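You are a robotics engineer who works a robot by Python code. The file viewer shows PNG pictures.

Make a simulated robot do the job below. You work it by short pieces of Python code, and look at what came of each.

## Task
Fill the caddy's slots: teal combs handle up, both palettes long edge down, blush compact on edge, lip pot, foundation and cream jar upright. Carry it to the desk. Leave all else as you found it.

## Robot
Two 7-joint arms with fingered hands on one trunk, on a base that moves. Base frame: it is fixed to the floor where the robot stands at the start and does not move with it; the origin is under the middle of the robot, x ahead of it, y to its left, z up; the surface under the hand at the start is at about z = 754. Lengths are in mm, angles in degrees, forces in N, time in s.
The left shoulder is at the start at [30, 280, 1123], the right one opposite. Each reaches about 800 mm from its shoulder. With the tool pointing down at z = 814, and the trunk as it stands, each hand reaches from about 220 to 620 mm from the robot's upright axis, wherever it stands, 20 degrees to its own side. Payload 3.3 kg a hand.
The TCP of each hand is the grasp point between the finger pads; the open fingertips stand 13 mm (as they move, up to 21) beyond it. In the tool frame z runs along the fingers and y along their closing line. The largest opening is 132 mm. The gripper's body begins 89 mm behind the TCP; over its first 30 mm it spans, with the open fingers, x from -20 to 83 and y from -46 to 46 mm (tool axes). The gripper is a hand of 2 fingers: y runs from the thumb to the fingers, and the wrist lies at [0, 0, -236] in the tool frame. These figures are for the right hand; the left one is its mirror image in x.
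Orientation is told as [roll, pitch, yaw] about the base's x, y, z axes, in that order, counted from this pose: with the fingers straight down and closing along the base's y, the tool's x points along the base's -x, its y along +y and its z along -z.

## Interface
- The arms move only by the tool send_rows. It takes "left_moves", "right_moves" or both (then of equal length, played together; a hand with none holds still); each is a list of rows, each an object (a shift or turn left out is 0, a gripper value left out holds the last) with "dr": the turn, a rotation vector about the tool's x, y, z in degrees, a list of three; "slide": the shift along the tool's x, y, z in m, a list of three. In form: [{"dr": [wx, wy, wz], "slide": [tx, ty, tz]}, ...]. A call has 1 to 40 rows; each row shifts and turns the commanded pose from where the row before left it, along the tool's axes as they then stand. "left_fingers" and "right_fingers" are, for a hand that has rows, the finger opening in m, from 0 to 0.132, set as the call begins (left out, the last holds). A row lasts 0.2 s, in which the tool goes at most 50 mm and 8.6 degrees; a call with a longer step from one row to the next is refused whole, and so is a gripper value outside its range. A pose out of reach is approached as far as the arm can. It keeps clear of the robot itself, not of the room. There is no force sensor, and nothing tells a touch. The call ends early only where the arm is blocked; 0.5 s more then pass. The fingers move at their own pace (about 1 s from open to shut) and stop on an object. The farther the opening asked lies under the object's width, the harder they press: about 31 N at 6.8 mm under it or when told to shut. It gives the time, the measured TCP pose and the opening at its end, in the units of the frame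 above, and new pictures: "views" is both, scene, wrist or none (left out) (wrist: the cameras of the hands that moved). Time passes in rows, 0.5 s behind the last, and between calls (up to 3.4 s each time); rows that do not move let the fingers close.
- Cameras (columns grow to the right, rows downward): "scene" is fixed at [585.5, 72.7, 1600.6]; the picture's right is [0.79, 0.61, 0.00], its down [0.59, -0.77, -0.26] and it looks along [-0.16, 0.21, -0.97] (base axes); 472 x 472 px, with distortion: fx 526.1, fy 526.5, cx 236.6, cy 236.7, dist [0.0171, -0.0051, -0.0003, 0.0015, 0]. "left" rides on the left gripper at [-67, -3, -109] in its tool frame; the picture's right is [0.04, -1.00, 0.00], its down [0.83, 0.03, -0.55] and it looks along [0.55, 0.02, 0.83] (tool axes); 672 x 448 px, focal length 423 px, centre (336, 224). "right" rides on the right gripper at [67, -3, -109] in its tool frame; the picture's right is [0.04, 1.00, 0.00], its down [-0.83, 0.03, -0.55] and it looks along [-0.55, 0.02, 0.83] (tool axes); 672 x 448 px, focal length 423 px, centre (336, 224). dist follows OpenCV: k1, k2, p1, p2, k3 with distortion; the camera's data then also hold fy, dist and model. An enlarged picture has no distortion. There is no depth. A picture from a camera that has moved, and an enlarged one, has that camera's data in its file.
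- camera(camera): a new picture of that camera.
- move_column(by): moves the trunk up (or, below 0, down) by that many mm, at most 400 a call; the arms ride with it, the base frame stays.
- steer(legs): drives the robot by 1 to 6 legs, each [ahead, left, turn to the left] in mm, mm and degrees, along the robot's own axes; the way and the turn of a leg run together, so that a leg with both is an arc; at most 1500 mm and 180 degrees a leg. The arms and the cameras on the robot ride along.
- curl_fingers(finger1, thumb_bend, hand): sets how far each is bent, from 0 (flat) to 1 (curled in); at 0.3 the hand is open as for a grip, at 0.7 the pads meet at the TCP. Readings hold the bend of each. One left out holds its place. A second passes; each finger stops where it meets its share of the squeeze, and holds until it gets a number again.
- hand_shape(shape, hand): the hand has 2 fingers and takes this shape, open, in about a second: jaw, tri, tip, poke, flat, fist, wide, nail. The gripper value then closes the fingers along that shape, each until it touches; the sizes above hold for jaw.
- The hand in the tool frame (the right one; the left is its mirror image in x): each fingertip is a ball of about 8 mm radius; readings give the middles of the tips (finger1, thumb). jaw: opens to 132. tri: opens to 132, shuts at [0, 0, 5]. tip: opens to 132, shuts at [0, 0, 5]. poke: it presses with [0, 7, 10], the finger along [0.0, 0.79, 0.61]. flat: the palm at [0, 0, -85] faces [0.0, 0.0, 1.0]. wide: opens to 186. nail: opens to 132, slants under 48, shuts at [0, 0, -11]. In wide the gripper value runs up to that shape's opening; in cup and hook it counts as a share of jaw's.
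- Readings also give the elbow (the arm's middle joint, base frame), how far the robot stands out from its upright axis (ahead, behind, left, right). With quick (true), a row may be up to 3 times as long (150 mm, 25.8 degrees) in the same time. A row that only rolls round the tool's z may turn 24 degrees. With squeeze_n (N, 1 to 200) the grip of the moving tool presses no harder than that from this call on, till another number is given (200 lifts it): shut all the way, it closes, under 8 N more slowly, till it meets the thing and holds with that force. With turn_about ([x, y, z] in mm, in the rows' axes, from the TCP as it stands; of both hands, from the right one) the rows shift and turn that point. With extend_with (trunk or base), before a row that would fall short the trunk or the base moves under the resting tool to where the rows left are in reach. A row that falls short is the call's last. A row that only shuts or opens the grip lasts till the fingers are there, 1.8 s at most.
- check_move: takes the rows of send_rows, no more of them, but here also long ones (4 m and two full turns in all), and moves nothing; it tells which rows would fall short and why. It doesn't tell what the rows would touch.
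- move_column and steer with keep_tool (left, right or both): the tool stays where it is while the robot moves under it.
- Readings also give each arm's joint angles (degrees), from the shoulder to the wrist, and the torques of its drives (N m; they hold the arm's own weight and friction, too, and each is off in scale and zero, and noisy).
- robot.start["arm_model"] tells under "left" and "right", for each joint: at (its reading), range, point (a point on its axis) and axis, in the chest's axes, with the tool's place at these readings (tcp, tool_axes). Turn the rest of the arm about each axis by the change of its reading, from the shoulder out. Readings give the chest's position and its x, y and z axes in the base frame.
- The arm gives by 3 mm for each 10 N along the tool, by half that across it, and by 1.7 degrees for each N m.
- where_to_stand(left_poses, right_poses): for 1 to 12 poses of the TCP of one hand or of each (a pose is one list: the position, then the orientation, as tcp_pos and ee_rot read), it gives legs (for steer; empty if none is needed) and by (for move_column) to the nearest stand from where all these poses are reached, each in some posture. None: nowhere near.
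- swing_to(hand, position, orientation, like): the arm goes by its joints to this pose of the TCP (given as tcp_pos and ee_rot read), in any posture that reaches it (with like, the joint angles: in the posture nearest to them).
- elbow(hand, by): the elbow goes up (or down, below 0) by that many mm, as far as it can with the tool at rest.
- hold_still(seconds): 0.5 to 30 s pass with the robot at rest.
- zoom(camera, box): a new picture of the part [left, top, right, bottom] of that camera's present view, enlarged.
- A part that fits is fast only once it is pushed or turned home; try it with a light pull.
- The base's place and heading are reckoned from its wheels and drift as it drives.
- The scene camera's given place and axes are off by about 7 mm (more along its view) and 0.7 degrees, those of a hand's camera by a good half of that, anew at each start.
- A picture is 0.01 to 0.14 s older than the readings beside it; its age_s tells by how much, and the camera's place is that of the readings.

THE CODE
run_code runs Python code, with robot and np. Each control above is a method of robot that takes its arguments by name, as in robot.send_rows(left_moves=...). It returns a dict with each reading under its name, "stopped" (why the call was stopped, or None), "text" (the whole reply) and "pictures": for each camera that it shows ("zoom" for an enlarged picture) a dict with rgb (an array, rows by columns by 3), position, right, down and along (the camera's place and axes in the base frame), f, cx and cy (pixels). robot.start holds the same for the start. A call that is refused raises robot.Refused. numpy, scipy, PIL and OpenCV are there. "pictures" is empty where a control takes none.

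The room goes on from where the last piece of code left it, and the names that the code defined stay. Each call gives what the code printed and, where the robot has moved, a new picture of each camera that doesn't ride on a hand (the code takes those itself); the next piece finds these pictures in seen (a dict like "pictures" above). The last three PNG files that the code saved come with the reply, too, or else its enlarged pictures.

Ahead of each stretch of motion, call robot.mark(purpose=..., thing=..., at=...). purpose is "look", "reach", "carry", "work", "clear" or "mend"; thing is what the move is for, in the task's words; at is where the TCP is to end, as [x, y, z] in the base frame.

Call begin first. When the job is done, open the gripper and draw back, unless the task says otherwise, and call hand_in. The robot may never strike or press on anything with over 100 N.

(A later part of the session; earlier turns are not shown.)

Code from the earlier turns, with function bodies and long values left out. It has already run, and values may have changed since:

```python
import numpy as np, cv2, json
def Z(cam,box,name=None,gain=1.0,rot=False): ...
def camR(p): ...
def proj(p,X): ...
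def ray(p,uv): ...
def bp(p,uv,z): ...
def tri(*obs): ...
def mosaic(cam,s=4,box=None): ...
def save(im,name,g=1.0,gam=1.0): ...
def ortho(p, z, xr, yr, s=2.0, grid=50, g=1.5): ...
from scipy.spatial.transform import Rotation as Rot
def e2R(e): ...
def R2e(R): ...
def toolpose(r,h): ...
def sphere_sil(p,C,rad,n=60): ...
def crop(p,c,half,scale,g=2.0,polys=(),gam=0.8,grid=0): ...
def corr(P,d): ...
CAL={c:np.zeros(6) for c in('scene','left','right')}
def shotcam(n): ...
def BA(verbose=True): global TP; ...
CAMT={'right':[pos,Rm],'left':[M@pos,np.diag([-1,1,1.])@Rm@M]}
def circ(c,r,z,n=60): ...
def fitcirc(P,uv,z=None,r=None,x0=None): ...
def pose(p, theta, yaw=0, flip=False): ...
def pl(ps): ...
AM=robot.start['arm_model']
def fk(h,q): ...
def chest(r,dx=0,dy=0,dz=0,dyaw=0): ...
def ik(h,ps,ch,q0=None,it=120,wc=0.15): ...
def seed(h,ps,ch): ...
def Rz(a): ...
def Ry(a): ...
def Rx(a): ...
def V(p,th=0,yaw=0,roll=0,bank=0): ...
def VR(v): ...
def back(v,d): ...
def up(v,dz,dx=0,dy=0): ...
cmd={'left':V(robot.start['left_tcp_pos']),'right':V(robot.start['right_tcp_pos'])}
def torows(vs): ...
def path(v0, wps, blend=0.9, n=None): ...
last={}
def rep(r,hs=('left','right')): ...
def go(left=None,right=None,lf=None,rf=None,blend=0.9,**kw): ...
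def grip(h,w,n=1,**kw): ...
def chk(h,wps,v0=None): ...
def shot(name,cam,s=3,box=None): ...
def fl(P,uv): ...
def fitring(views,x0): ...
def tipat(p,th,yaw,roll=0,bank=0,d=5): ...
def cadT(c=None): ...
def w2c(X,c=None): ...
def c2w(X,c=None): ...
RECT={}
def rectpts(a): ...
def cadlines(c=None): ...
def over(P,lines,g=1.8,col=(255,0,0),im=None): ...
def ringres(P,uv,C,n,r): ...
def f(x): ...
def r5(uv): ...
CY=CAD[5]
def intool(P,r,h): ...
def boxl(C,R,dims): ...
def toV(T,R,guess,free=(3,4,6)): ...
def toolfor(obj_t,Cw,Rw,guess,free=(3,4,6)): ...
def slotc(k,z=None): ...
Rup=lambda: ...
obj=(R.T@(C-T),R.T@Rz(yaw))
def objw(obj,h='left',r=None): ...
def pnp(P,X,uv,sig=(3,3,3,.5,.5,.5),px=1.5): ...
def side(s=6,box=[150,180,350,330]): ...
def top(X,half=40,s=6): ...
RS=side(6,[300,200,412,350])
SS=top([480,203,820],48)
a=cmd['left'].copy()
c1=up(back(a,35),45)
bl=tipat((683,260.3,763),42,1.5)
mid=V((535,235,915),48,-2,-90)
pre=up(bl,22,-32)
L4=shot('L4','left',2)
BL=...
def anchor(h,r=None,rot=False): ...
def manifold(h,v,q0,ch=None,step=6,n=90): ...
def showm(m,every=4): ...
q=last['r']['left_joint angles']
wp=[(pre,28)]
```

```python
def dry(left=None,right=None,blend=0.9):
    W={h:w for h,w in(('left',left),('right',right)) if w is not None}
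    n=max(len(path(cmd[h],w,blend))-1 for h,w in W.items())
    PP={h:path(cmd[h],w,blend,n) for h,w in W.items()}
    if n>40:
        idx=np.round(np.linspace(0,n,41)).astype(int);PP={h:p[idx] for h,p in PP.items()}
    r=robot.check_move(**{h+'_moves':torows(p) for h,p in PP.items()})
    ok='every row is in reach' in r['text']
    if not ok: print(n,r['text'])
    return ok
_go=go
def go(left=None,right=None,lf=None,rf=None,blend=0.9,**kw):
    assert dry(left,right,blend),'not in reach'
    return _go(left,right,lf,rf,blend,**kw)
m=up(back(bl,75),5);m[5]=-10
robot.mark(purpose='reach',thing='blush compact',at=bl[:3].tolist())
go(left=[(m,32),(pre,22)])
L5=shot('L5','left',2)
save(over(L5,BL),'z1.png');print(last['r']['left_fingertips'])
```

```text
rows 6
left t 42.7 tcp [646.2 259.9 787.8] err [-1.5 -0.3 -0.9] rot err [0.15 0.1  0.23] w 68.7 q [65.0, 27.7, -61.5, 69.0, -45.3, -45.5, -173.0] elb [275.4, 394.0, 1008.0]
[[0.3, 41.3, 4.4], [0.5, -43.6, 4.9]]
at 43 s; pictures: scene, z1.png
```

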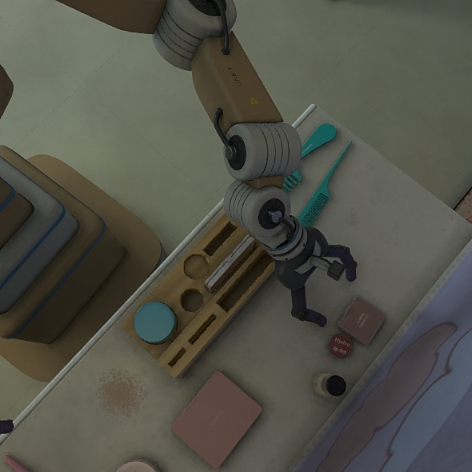

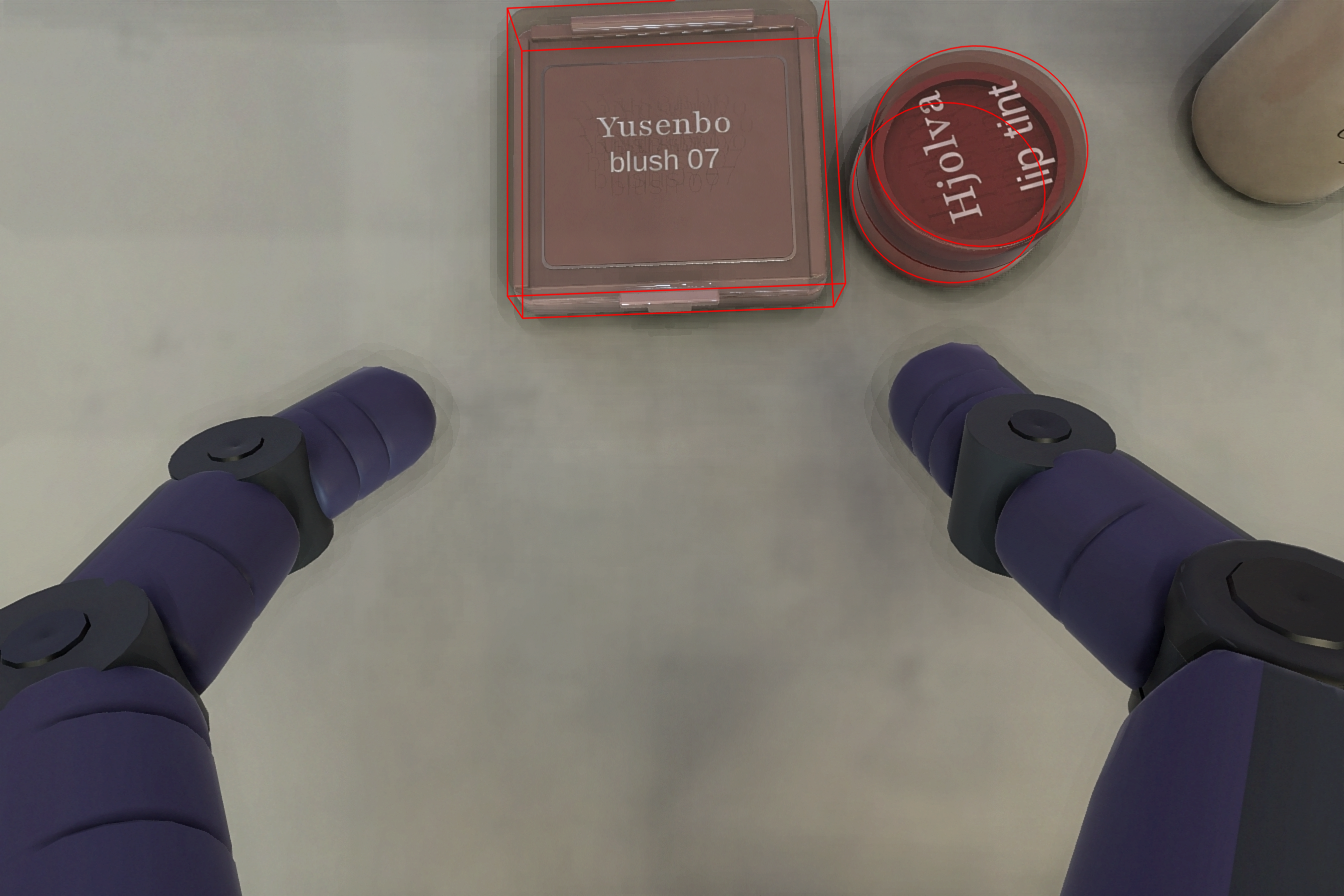

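```python
bl=tipat((683.5,263,763),42,1.5)
go(left=[(up(bl,3,-15),14),(up(bl,0,1),7)],blend=0.6)
r=grip('left',0,squeeze_n=25)
L6=shot('L6','left',2)
save(over(L6,BL),'z1.png')
```

```text
rows 6
left t 44.2 tcp [679.5 261.1 768.8] err [-1.7 -1.8  2.1] rot err [0.3  0.01 0.37] w 68.9 q [73.3, 21.8, -79.1, 51.6, -37.6, -31.1, -169.8] elb [297.4, 362.7, 1034.3]
left t 44.9 tcp [679.4 260.9 769. ] err [-1.8 -2.   2.3] rot err [0.22 0.01 0.4 ] w 55.8 q [73.3, 21.8, -79.0, 51.7, -37.6, -31.1, -169.8] elb [297.4, 362.7, 1034.3]
[[0.4, 37.0, 4.1], [0.1, -36.1, 5.2]] [0.52, 0.54]
at 45 s; pictures: scene, z1.png
```

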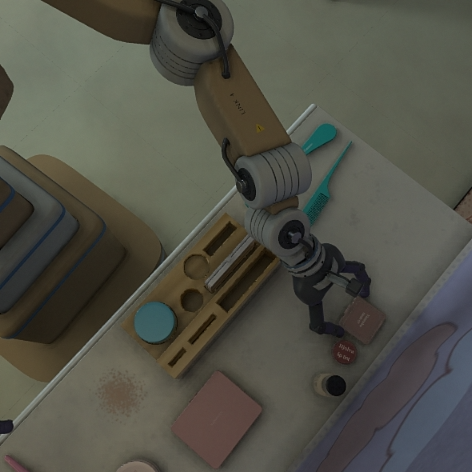

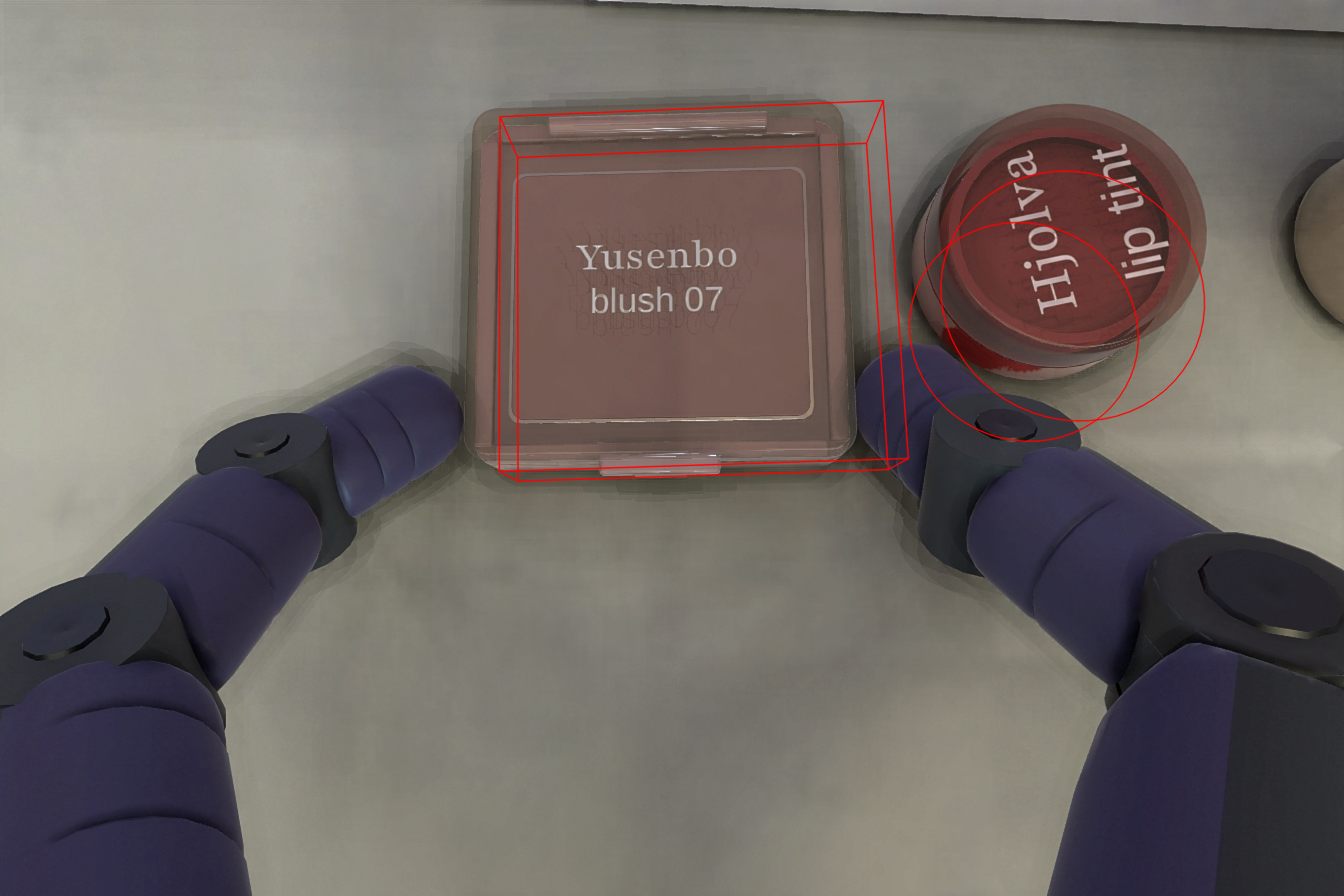

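```python
r=robot.hold_still(seconds=0.5) if False else last['r']
e=bp(L6,[(473,150),(465,430),(845,140),(856,420),(500,108),(820,99),(500,467),(820,458)],767.7);print(e.round(1))
cy=e[:4,1].mean();cx=e[4:,0].mean();d=e[4]-e[5]+e[6]-e[7];yaw=np.degrees(np.arctan2(-d[0],d[1]))
dims=(e[4:6,0].mean()-e[6:,0].mean(),e[:2,1].mean()-e[2:4,1].mean(),13);print(cx,cy,yaw,dims)
T,R=toolpose(r,'left');obj=(R.T@(np.array([cx,cy,761.2])-T),R.T@Rz(yaw));print(obj[0])
blp=toolfor(obj,slotc('blush')+[0,0,28+14],Rup(),V((0,0,0),48,CY,-180));print(blp.round(1))
a=cmd['left'].copy()
mid=up(a,120,-90,-5);mid[3:6]=[44,0,-45]
wp=[(up(a,25,-12),18),mid,up(blp,50,15),(blp,22)]
print(dry(left=wp))
def track(h,wps,q0=None,ch=None,every=3):
    ch=ch or chest(last['r']);q=np.array(last['r'][h+'_joint angles'] if q0 is None else q0)
    for i,v in enumerate(path(cmd[h],wps)):
        q,e,P=ik(h,(v[:3],VR(v)),ch,q,20,0.02)
        if i%every==0 or e>1: print(i,v.round(0),q.round(0),round(e,1),P[3].round(0))
    return q
q=track('left',wp)
showm(manifold('left',blp,q))
```

```text
[[723.3 293.  767.7]
 [679.4 292.8 767.7]
 [723.9 235.8 767.7]
 [680.5 235.6 767.7]
 [730.2 289.  767.7]
 [730.7 239.4 767.7]
 [673.9 287.4 767.7]
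 [674.9 240.9 767.7]]
702.4363726796578 264.29010374411035 0.9528745423148056 (np.float64(56.07592750981814), np.float64(57.19357448511204), 13)
[-11.96734681   2.5937957   21.28525555]
[ 438.3  229.9  852.    48.    -4.7 -180.    -0.9]
True
0 [681. 263. 767.  42.   2.   0.   0.] [  73.   21.  -80.   48.  -36.  -28. -171.] 0.0 [ 300.  355. 1034.]
3 [662. 262. 800.  42.   1.  -4.   0.] [  75.   27.  -78.   62.  -44.  -35. -160.] 0.0 [ 293.  385. 1046.]
6 [622. 260. 849.  43.   1. -27.   0.] [  73.   34.  -65.   82.  -59.  -45. -129.] 0.0 [ 277.  417. 1045.]
9 [585. 257. 887.  44.  -0. -51.  -0.] [ 71.  35. -55.  94. -77. -49. -93.] 0.0 [ 271.  427. 1045.]
12 [562. 252. 890.  45.  -1. -74.  -0.] [ 69.  36. -53. 102. -84. -51. -63.] 0.0 [ 266.  432. 1039.]
15 [538. 247. 893.  46.  -2. -97.  -0.] [ 75.  40. -63. 111. -84. -48. -29.] 0.0 [ 263.  446. 1061.]
18 [ 514.  242.  895.   46.   -3. -121.   -1.] [ 81.  42. -72. 119. -84. -46.   5.] 0.0 [ 262.  454. 1084.]
21 [ 490.  237.  898.   47.   -3. -144.   -1.] [ 88.  43. -82. 126. -84. -46.  38.] 0.0 [ 263.  456. 1110.]
24 [ 466.  233.  901.   48.   -4. -167.   -1.] [ 97.  42. -93. 133. -83. -46.  73.] 0.0 [ 267.  451. 1139.]
27 [ 445.  230.  874.   48.   -5. -180.   -1.] [  98.   39. -103.  137.  -82.  -53.   94.] 0.0 [ 274.  441. 1138.]
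   [  65.   38.  -66.  136. -110.  -59.   92.] [ 255.  434. 1018.] margin -26 j5 
   [ 77.  40. -82. 136. -97. -58.  92.] [ 264.  444. 1061.] margin -13 j5 
   [ 89.  40. -99. 136. -85. -58.  92.] [ 272.  443. 1104.] margin -1 j5 
   [ 101.   37. -115.  137.  -72.  -58.   93.] [ 279.  433. 1147.] margin 7 j4 
   [ 112.   31. -130.  137.  -59.  -57.   93.] [ 284.  410. 1190.] margin 7 j4 
   [ 120.   23. -145.  137.  -44.  -57.   94.] [ 287.  374. 1230.] margin 2 j3 
   [ 127.   12. -157.  137.  -28.  -57.   95.] [ 286.  325. 1261.] margin -10 j3 
   [ 130.   -1. -169.  137.  -12.  -57.   96.] [ 280.  268. 1278.] margin -22 j3
at 45 s; pictures: scene
```

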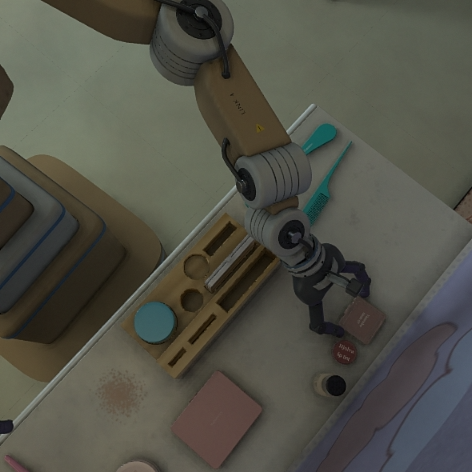

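```python
robot.mark(purpose='carry',thing='blush compact',at=up(blp,-33)[:3].tolist())
go(left=wp)
L7=shot('L7','left',2)
B=boxl(*objw(obj),(56,57.6,13))
RS=side(6,[320,200,432,350]);SS=top([445,228,830],36)
save(over(L7,cadlines()+B)[::-1,::-1],'z1.png')
save(np.hstack([over(RS,cadlines()+B)[::-1,::-1],cv2.resize(over(SS,cadlines()+B),(900,900),interpolation=cv2.INTER_CUBIC)]),'z2.png')
print(w2c(objw(obj)[0])-w2c(slotc('blush')))
```

```text
rows 29
left t 51.4 tcp [436.6 229.9 851.2] err [-1.7 -0.  -0.8] rot err [ 0.28 -0.02  0.18] w 51.1 q [107.7, 30.7, -121.8, 138.5, -74.0, -56.5, 103.8] elb [288.0, 407.4, 1170.3]
[-1.69708297e+00 -2.75906024e-02  4.12083465e+01]
at 51 s; pictures: scene, z1.png, z2.png
```

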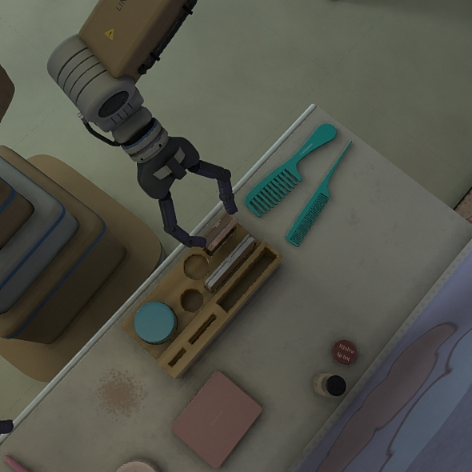

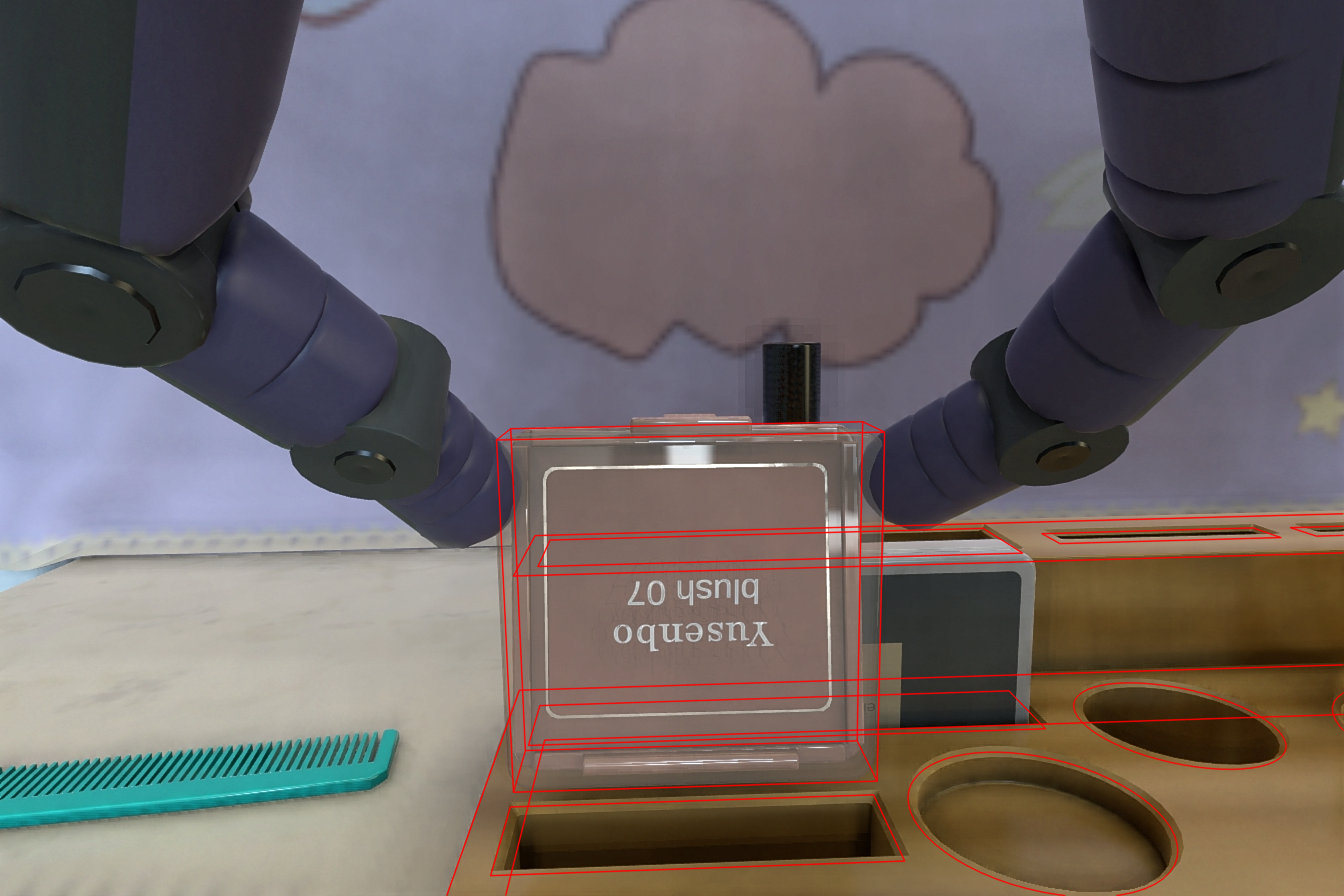

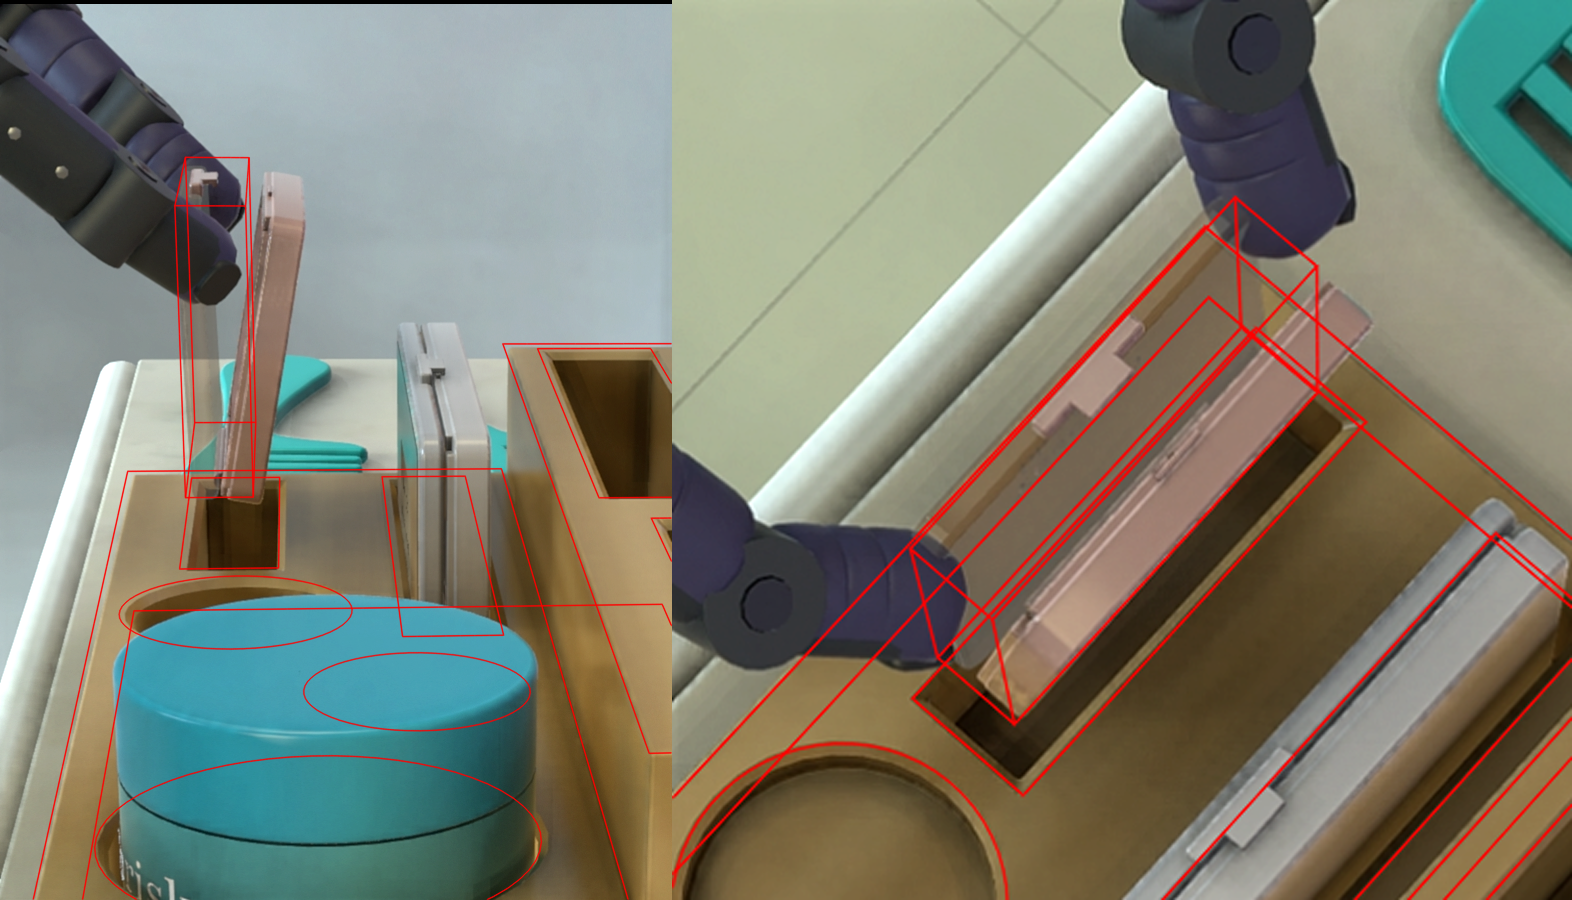

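```python
def camtool(P,h):
    # camera of a mosaic expressed in the tool frame, with the fitted mount correction
    Q=dict(P);Q['position']=CAMT[h][0].copy();Q['right'],Q['down'],Q['along']=CAMT[h][1];return corr(Q,CAL[h])
def onx(P,uv,x):
    d=ray(P,uv);return (P['position']+d*((x-P['position'][0])/d[:,0])[:,None]).round(1)
Lt=camtool(L7,'left')
print('tips 34',onx(Lt,fl(L7,[(365,465),(1063,457)]),-8.6),onx(Lt,fl(L7,[(88,305),(1255,272)]),-10))
print('tips 42',onx(Lt,[(235,445),(1040,425)],-8.6),onx(Lt,[(45,635),(1310,595)],-10))
print('tips 56',onx(Lt,[(165,457),(1137,424)],-8.6))
print('tips 68',onx(Lt,[(103,466),(1216,420)],-8.6))
# side view: points of the blush at its near end
def ony(P,uv,u):
    t,R=cadT();n=R[:,1];d=ray(P,uv);X=P['position']+d*(((t+n*u-P['position'])@n)/(d@n))[:,None];return w2c(X).round(1)
print('slot',RECT['blush'])
print(ony(RS,fl(RS,[(186,497),(217,497),(262,503),(305,222),(262,222),(180,215)]),176))
print('palette',ony(RS,fl(RS,[(420,440),(489,440),(425,600),(490,600)]),133.5))
zz=Z('right',[345,255,405,295+30],'z1.png',2,True)
```

```text
tips 34 [[ -8.6 -39.  -15.6]
 [ -8.6  48.8 -11.5]] [[-10.  -54.6 -46.1]
 [-10.   53.3 -45.6]]
tips 42 [[ -8.6  54.1 -12.8]
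 [ -8.6 -46.8 -15. ]] [[-10.   56.6 -47. ]
 [-10.  -58.9 -47. ]]
tips 56 [[ -8.6  62.  -15.1]
 [ -8.6 -58.2 -15.5]]
tips 68 [[ -8.6  69.  -16.6]
 [ -8.6 -67.9 -15.3]]
slot [ 14.0721694   33.13128739 171.8726287  237.79377664  32.2       ]
[[ 15.7 176.   45.3]
 [ 21.6 176.   45.3]
 [ 30.3 176.   44. ]
 [ 39.5 176.   98.2]
 [ 31.5 176.   98.2]
 [ 16.5 176.   99.4]]
palette [[ 58.9 133.5  67.4]
 [ 71.1 133.5  67.4]
 [ 59.8 133.5  37.8]
 [ 71.5 133.5  37.6]]
at 51 s; pictures: z1.png
```

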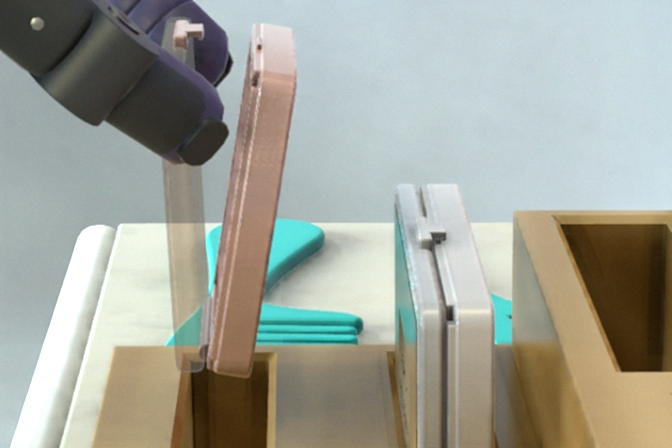

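```python
a=cmd['left'].copy()
go(left=[(up(a,-8,0.5,0),8),(up(a,-31.5,0.5,0),7)],blend=0.6)
RS=side(6,[320,200,432,350]);SS=top([445,228,810],36)
save(np.hstack([over(RS,[])[::-1,::-1],cv2.resize(over(SS,cadlines()),(900,900),interpolation=cv2.INTER_CUBIC)]),'z2.png')
```

```text
rows 6
left t 53.5 tcp [437.  228.8 819.4] err [-1.8 -1.1 -1.1] rot err [ 0.28 -0.02  0.18] w 51.1 q [100.0, 33.8, -121.5, 134.2, -66.6, -62.6, 92.2] elb [284.2, 424.0, 1135.6]
at 54 s; pictures: scene, z2.png
```

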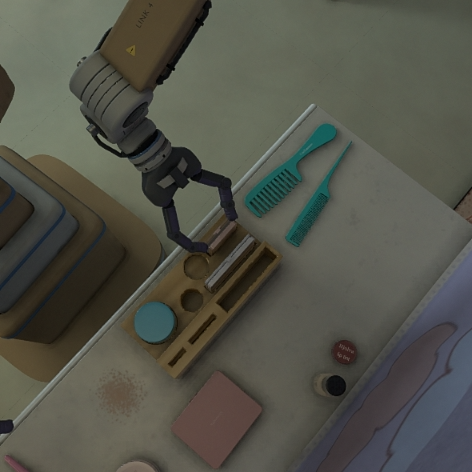

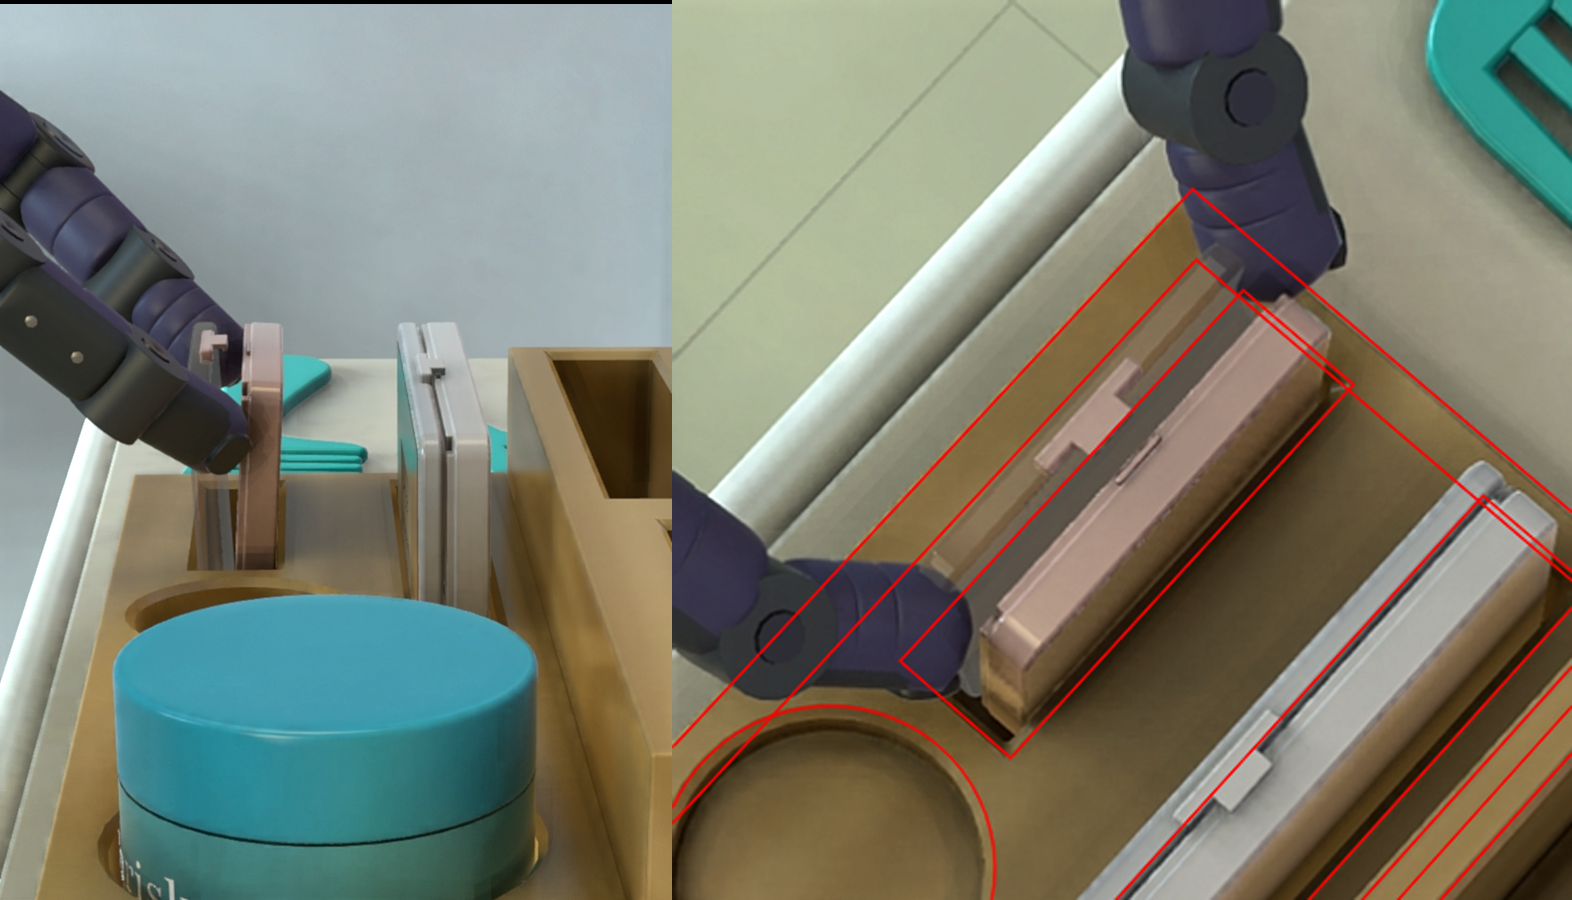

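```python
robot.mark(purpose='clear',thing='blush compact',at=cmd['left'][:3].tolist())
grip('left',68)
RS=side(6,[320,200,432,350]);SS=top([445,228,810],36)
save(np.hstack([over(RS,[])[::-1,::-1],cv2.resize(over(SS,cadlines()),(900,900),interpolation=cv2.INTER_CUBIC)]),'z2.png')
for th in(0,12,25):
    pn=tipat(c2w((23.6,207,62)),th,CY-90,-180)
    a=cmd['left'].copy()
    print(th);q=track('left',[(up(a,35,-5),20),up(pn,35),(pn,15)],every=30)
    print(q.round(0),dry(left=[(up(a,35,-5),20),up(pn,35),(pn,15)]))
```

```text
left t 54.5 tcp [437.2 228.9 819.5] err [-1.6 -1.  -1. ] rot err [ 0.28 -0.02  0.18] w 68.2 q [100.0, 33.7, -121.5, 134.2, -66.6, -62.5, 92.3] elb [287.4, 419.8, 1136.6]
[[-0.2, 43.6, 4.9], [-0.6, -42.7, 3.6]] [0.49, 0.49]
0
0 [ 439.  230.  820.   48.   -5. -180.   -1.] [  99.   37. -120.  133.  -60.  -62.   83.] 0.0 [ 278.  437. 1129.]
[ 112.   21. -123.   87.  -65.   19.  -29.] True
12
0 [ 439.  230.  820.   48.   -5. -180.   -1.] [  99.   37. -120.  133.  -60.  -62.   83.] 0.0 [ 278.  437. 1129.]
[ 109.   31. -119.   88.  -60.   22.  -35.] True
25
0 [ 439.  230.  820.   48.   -5. -180.   -1.] [  99.   37. -120.  133.  -60.  -62.   83.] 0.0 [ 278.  437. 1129.]
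[ 105.   39. -117.   86.  -53.   29.  -42.] True
at 55 s; pictures: scene, z2.png
```

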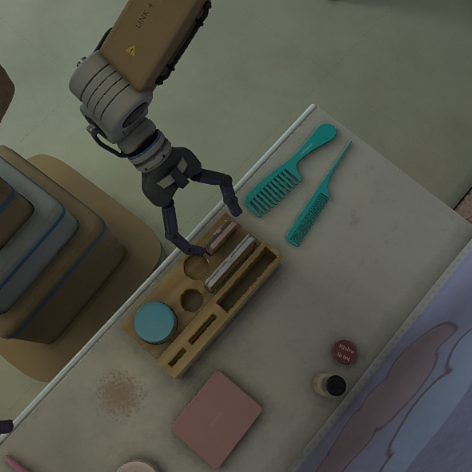

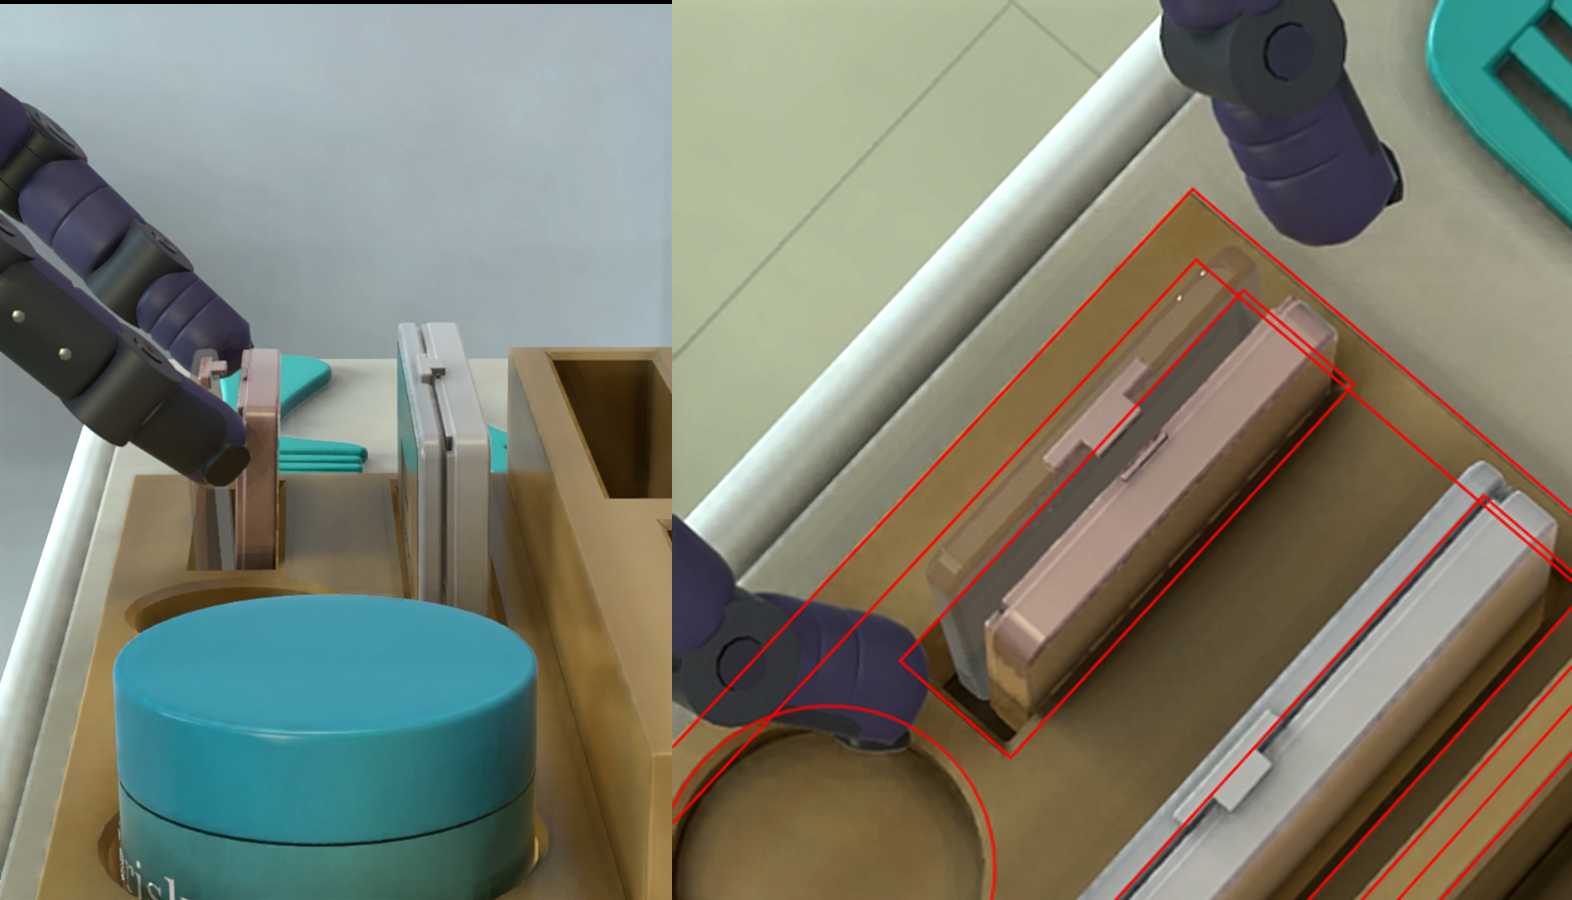

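```python
a=cmd['left'].copy()
pn=tipat(c2w((23.8,207,59)),10,CY-90,-180)
go(left=[(up(a,28,-4),16)],blend=0.5)
robot.mark(purpose='mend',thing='blush compact',at=pn[:3].tolist())
go(left=[up(pn,32),(up(pn,13),15)],lf=26)
RS=side(6,[320,200,432,350]);L8=shot('L8','left',2)
save(np.hstack([over(RS,[])[::-1,::-1][:896],over(L8,cadlines())]),'z2.png');print(last['r']['left_fingertips'])
T,R=toolpose(last['r'],'left');print([w2c(T+R@np.array(f)).round(1) for f in last['r']['left_fingertips']])
```

```text
rows 3
left t 55.5 tcp [432.  229.7 849.4] err [-2.8 -0.2  0.9] rot err [ 0.08 -0.01  0.06] w 68.6 q [106.6, 30.7, -123.0, 138.6, -73.1, -58.4, 103.5] elb [291.3, 407.7, 1167.1]
rows 16
left t 59.6 tcp [444.  227.2 832.7] err [-2.3 -2.1  1.1] rot err [-0.2   0.02  0.1 ] w 23.8 q [112.5, 29.6, -121.4, 90.7, -59.2, 22.1, -31.9] elb [283.5, 401.9, 1195.1]
[[-0.1, 20.7, 4.9], [-0.3, -20.5, 5.4]]
[array([  1. , 204.8,  73.2]), array([ 42.2, 204.9,  72.6])]
at 60 s; pictures: scene
```

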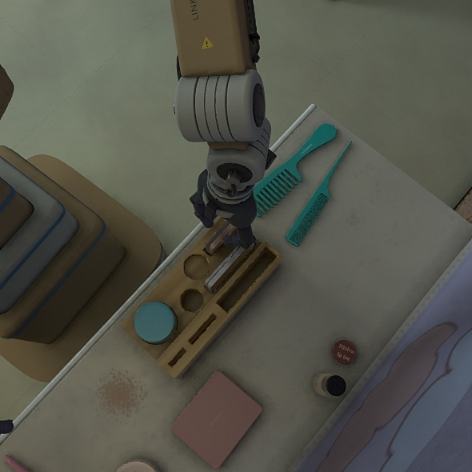

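View /workdir/runs/start0/z2.png

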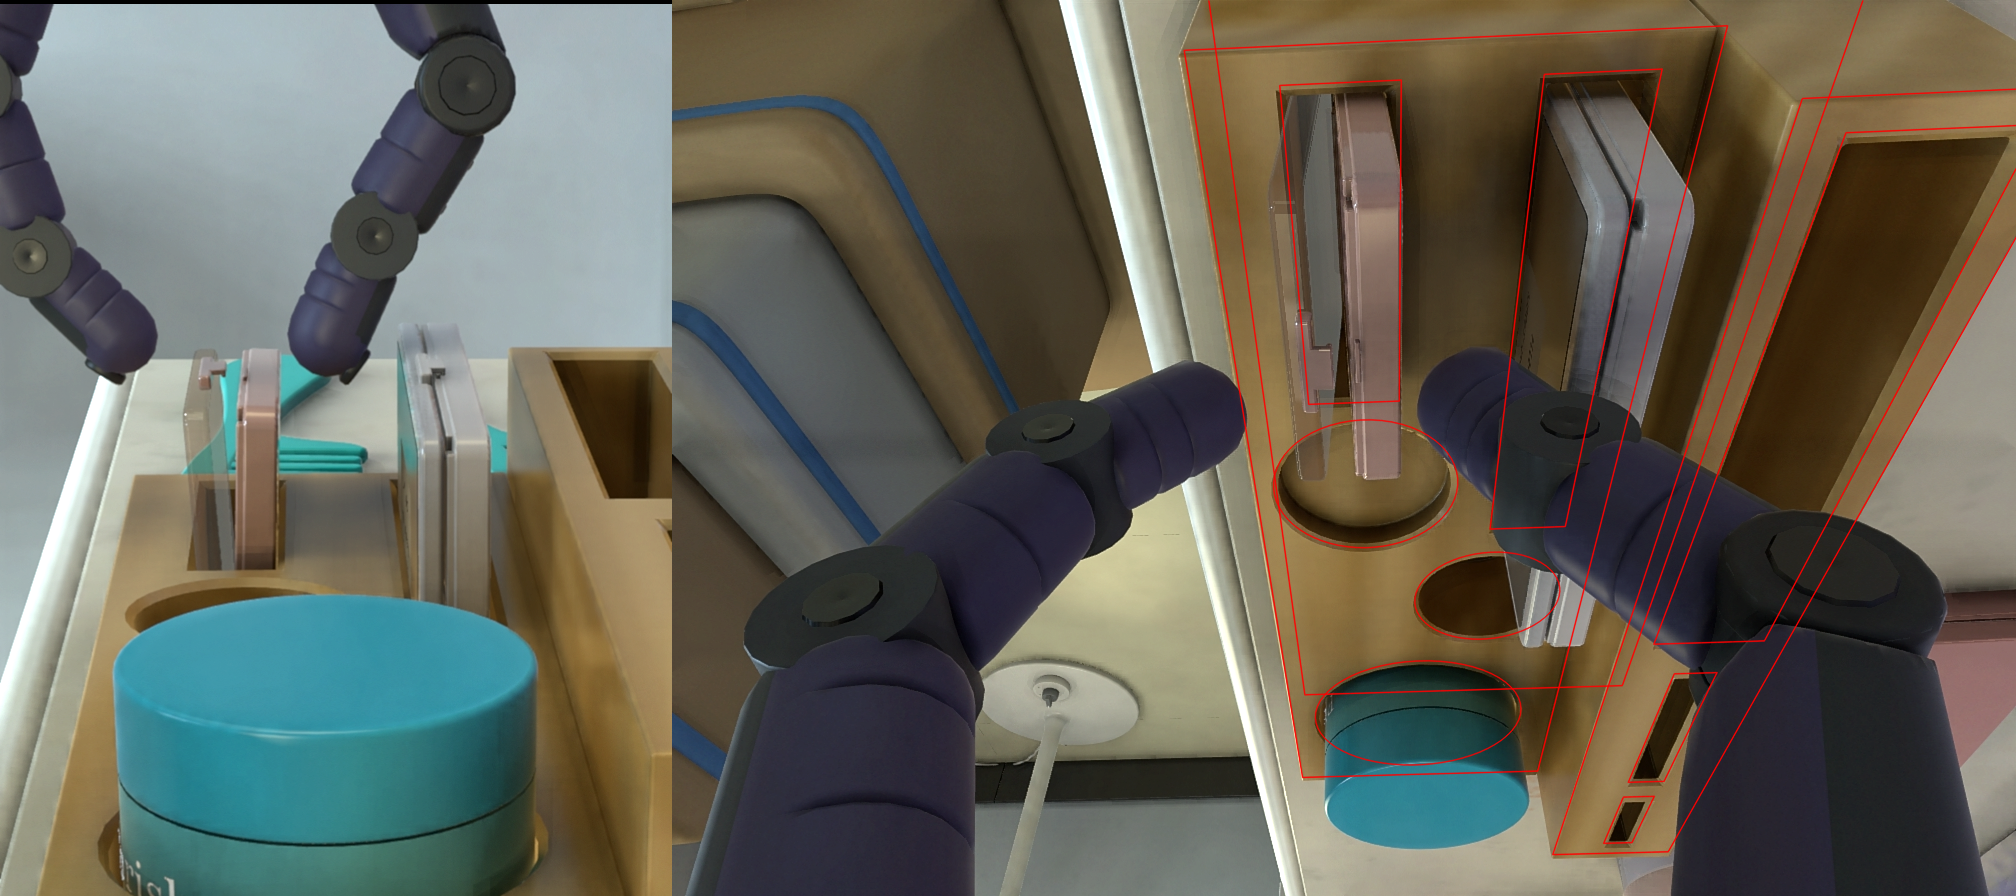

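```python
a=cmd['left'].copy()
go(left=[(up(a,-14,1.2,0),8)],blend=0.5)
grip('left',0,squeeze_n=10)
RS=side(6,[320,200,432,350]);L9=shot('L9','left',4,[230,40,460,300])
save(np.hstack([over(RS,[])[::-1,::-1][:896],over(L9,[])[:896]]),'z2.png')
```

```text
rows 3
left t 60.7 tcp [446.2 228.  818.6] err [-1.3 -1.3  1. ] rot err [-0.2   0.02  0.1 ] w 23.8 q [110.5, 29.2, -121.8, 89.6, -58.1, 21.0, -32.6] elb [286.2, 405.1, 1188.4]
left t 62.0 tcp [446.1 228.  818.2] err [-1.4 -1.3  0.6] rot err [-0.2   0.02  0.1 ] w 8.1 q [110.5, 29.3, -121.8, 89.6, -58.1, 20.9, -32.5] elb [288.6, 405.4, 1186.9]
[[0.7, 12.7, 5.1], [0.0, -12.2, 4.6]] [0.67, 0.68]
at 62 s; pictures: scene, z2.png
```

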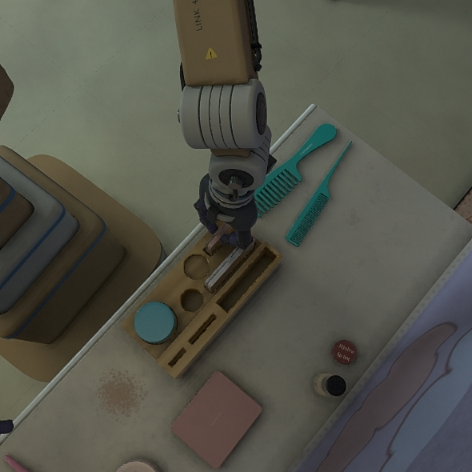

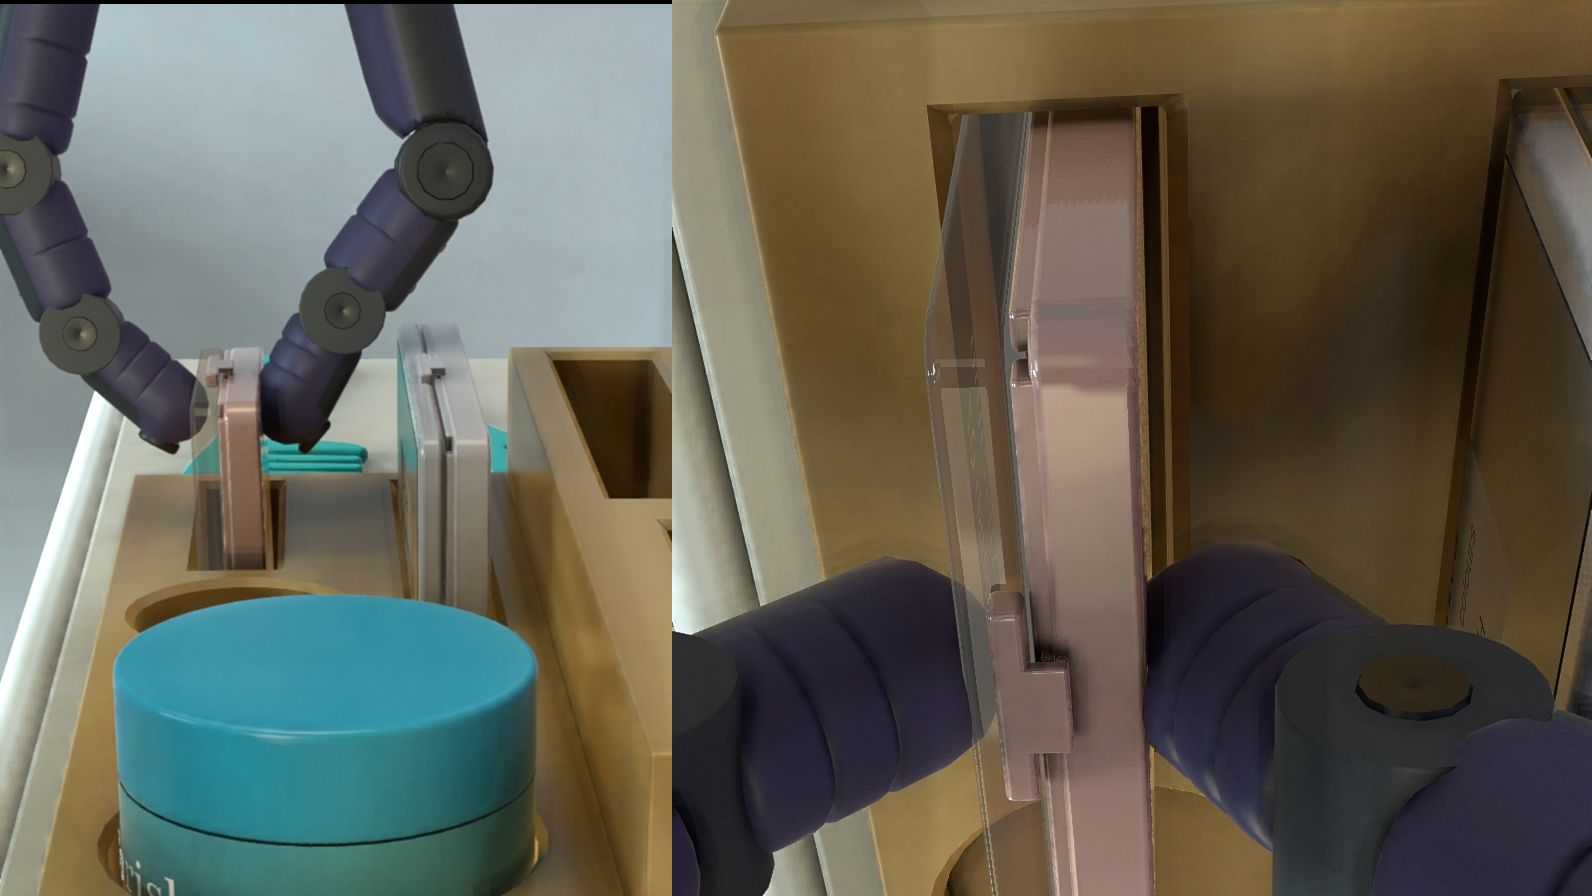

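```python
a=cmd['left'].copy()
robot.mark(purpose='clear',thing='blush compact',at=up(a,40)[:3].tolist())
grip('left',25)
go(left=[(up(a,40),18)],blend=0.5)
RS=side(6,[320,200,432,350]);SS=top([700,195,770],36)
save(np.hstack([over(RS,[])[::-1,::-1],ortho(SS,773,(665,755),(140,240),10,10,1.8)]),'z2.png')
```

```text
left t 62.9 tcp [446.1 228.  818.4] err [-1.4 -1.3  0.8] rot err [-0.2   0.02  0.1 ] w 24.5 q [110.5, 29.3, -121.8, 89.6, -58.1, 20.9, -32.5] elb [288.6, 405.4, 1186.9]
[[-0.2, 21.5, 5.4], [-0.1, -21.4, 4.6]] [0.62, 0.63]
rows 4
left t 64.1 tcp [446.1 228.7 856.8] err [-1.4 -0.6 -0.8] rot err [-0.2   0.02  0.1 ] w 23.2 q [115.5, 29.9, -120.1, 90.9, -62.0, 24.6, -32.0] elb [279.9, 405.5, 1209.5]
at 64 s; pictures: scene, z2.png
```

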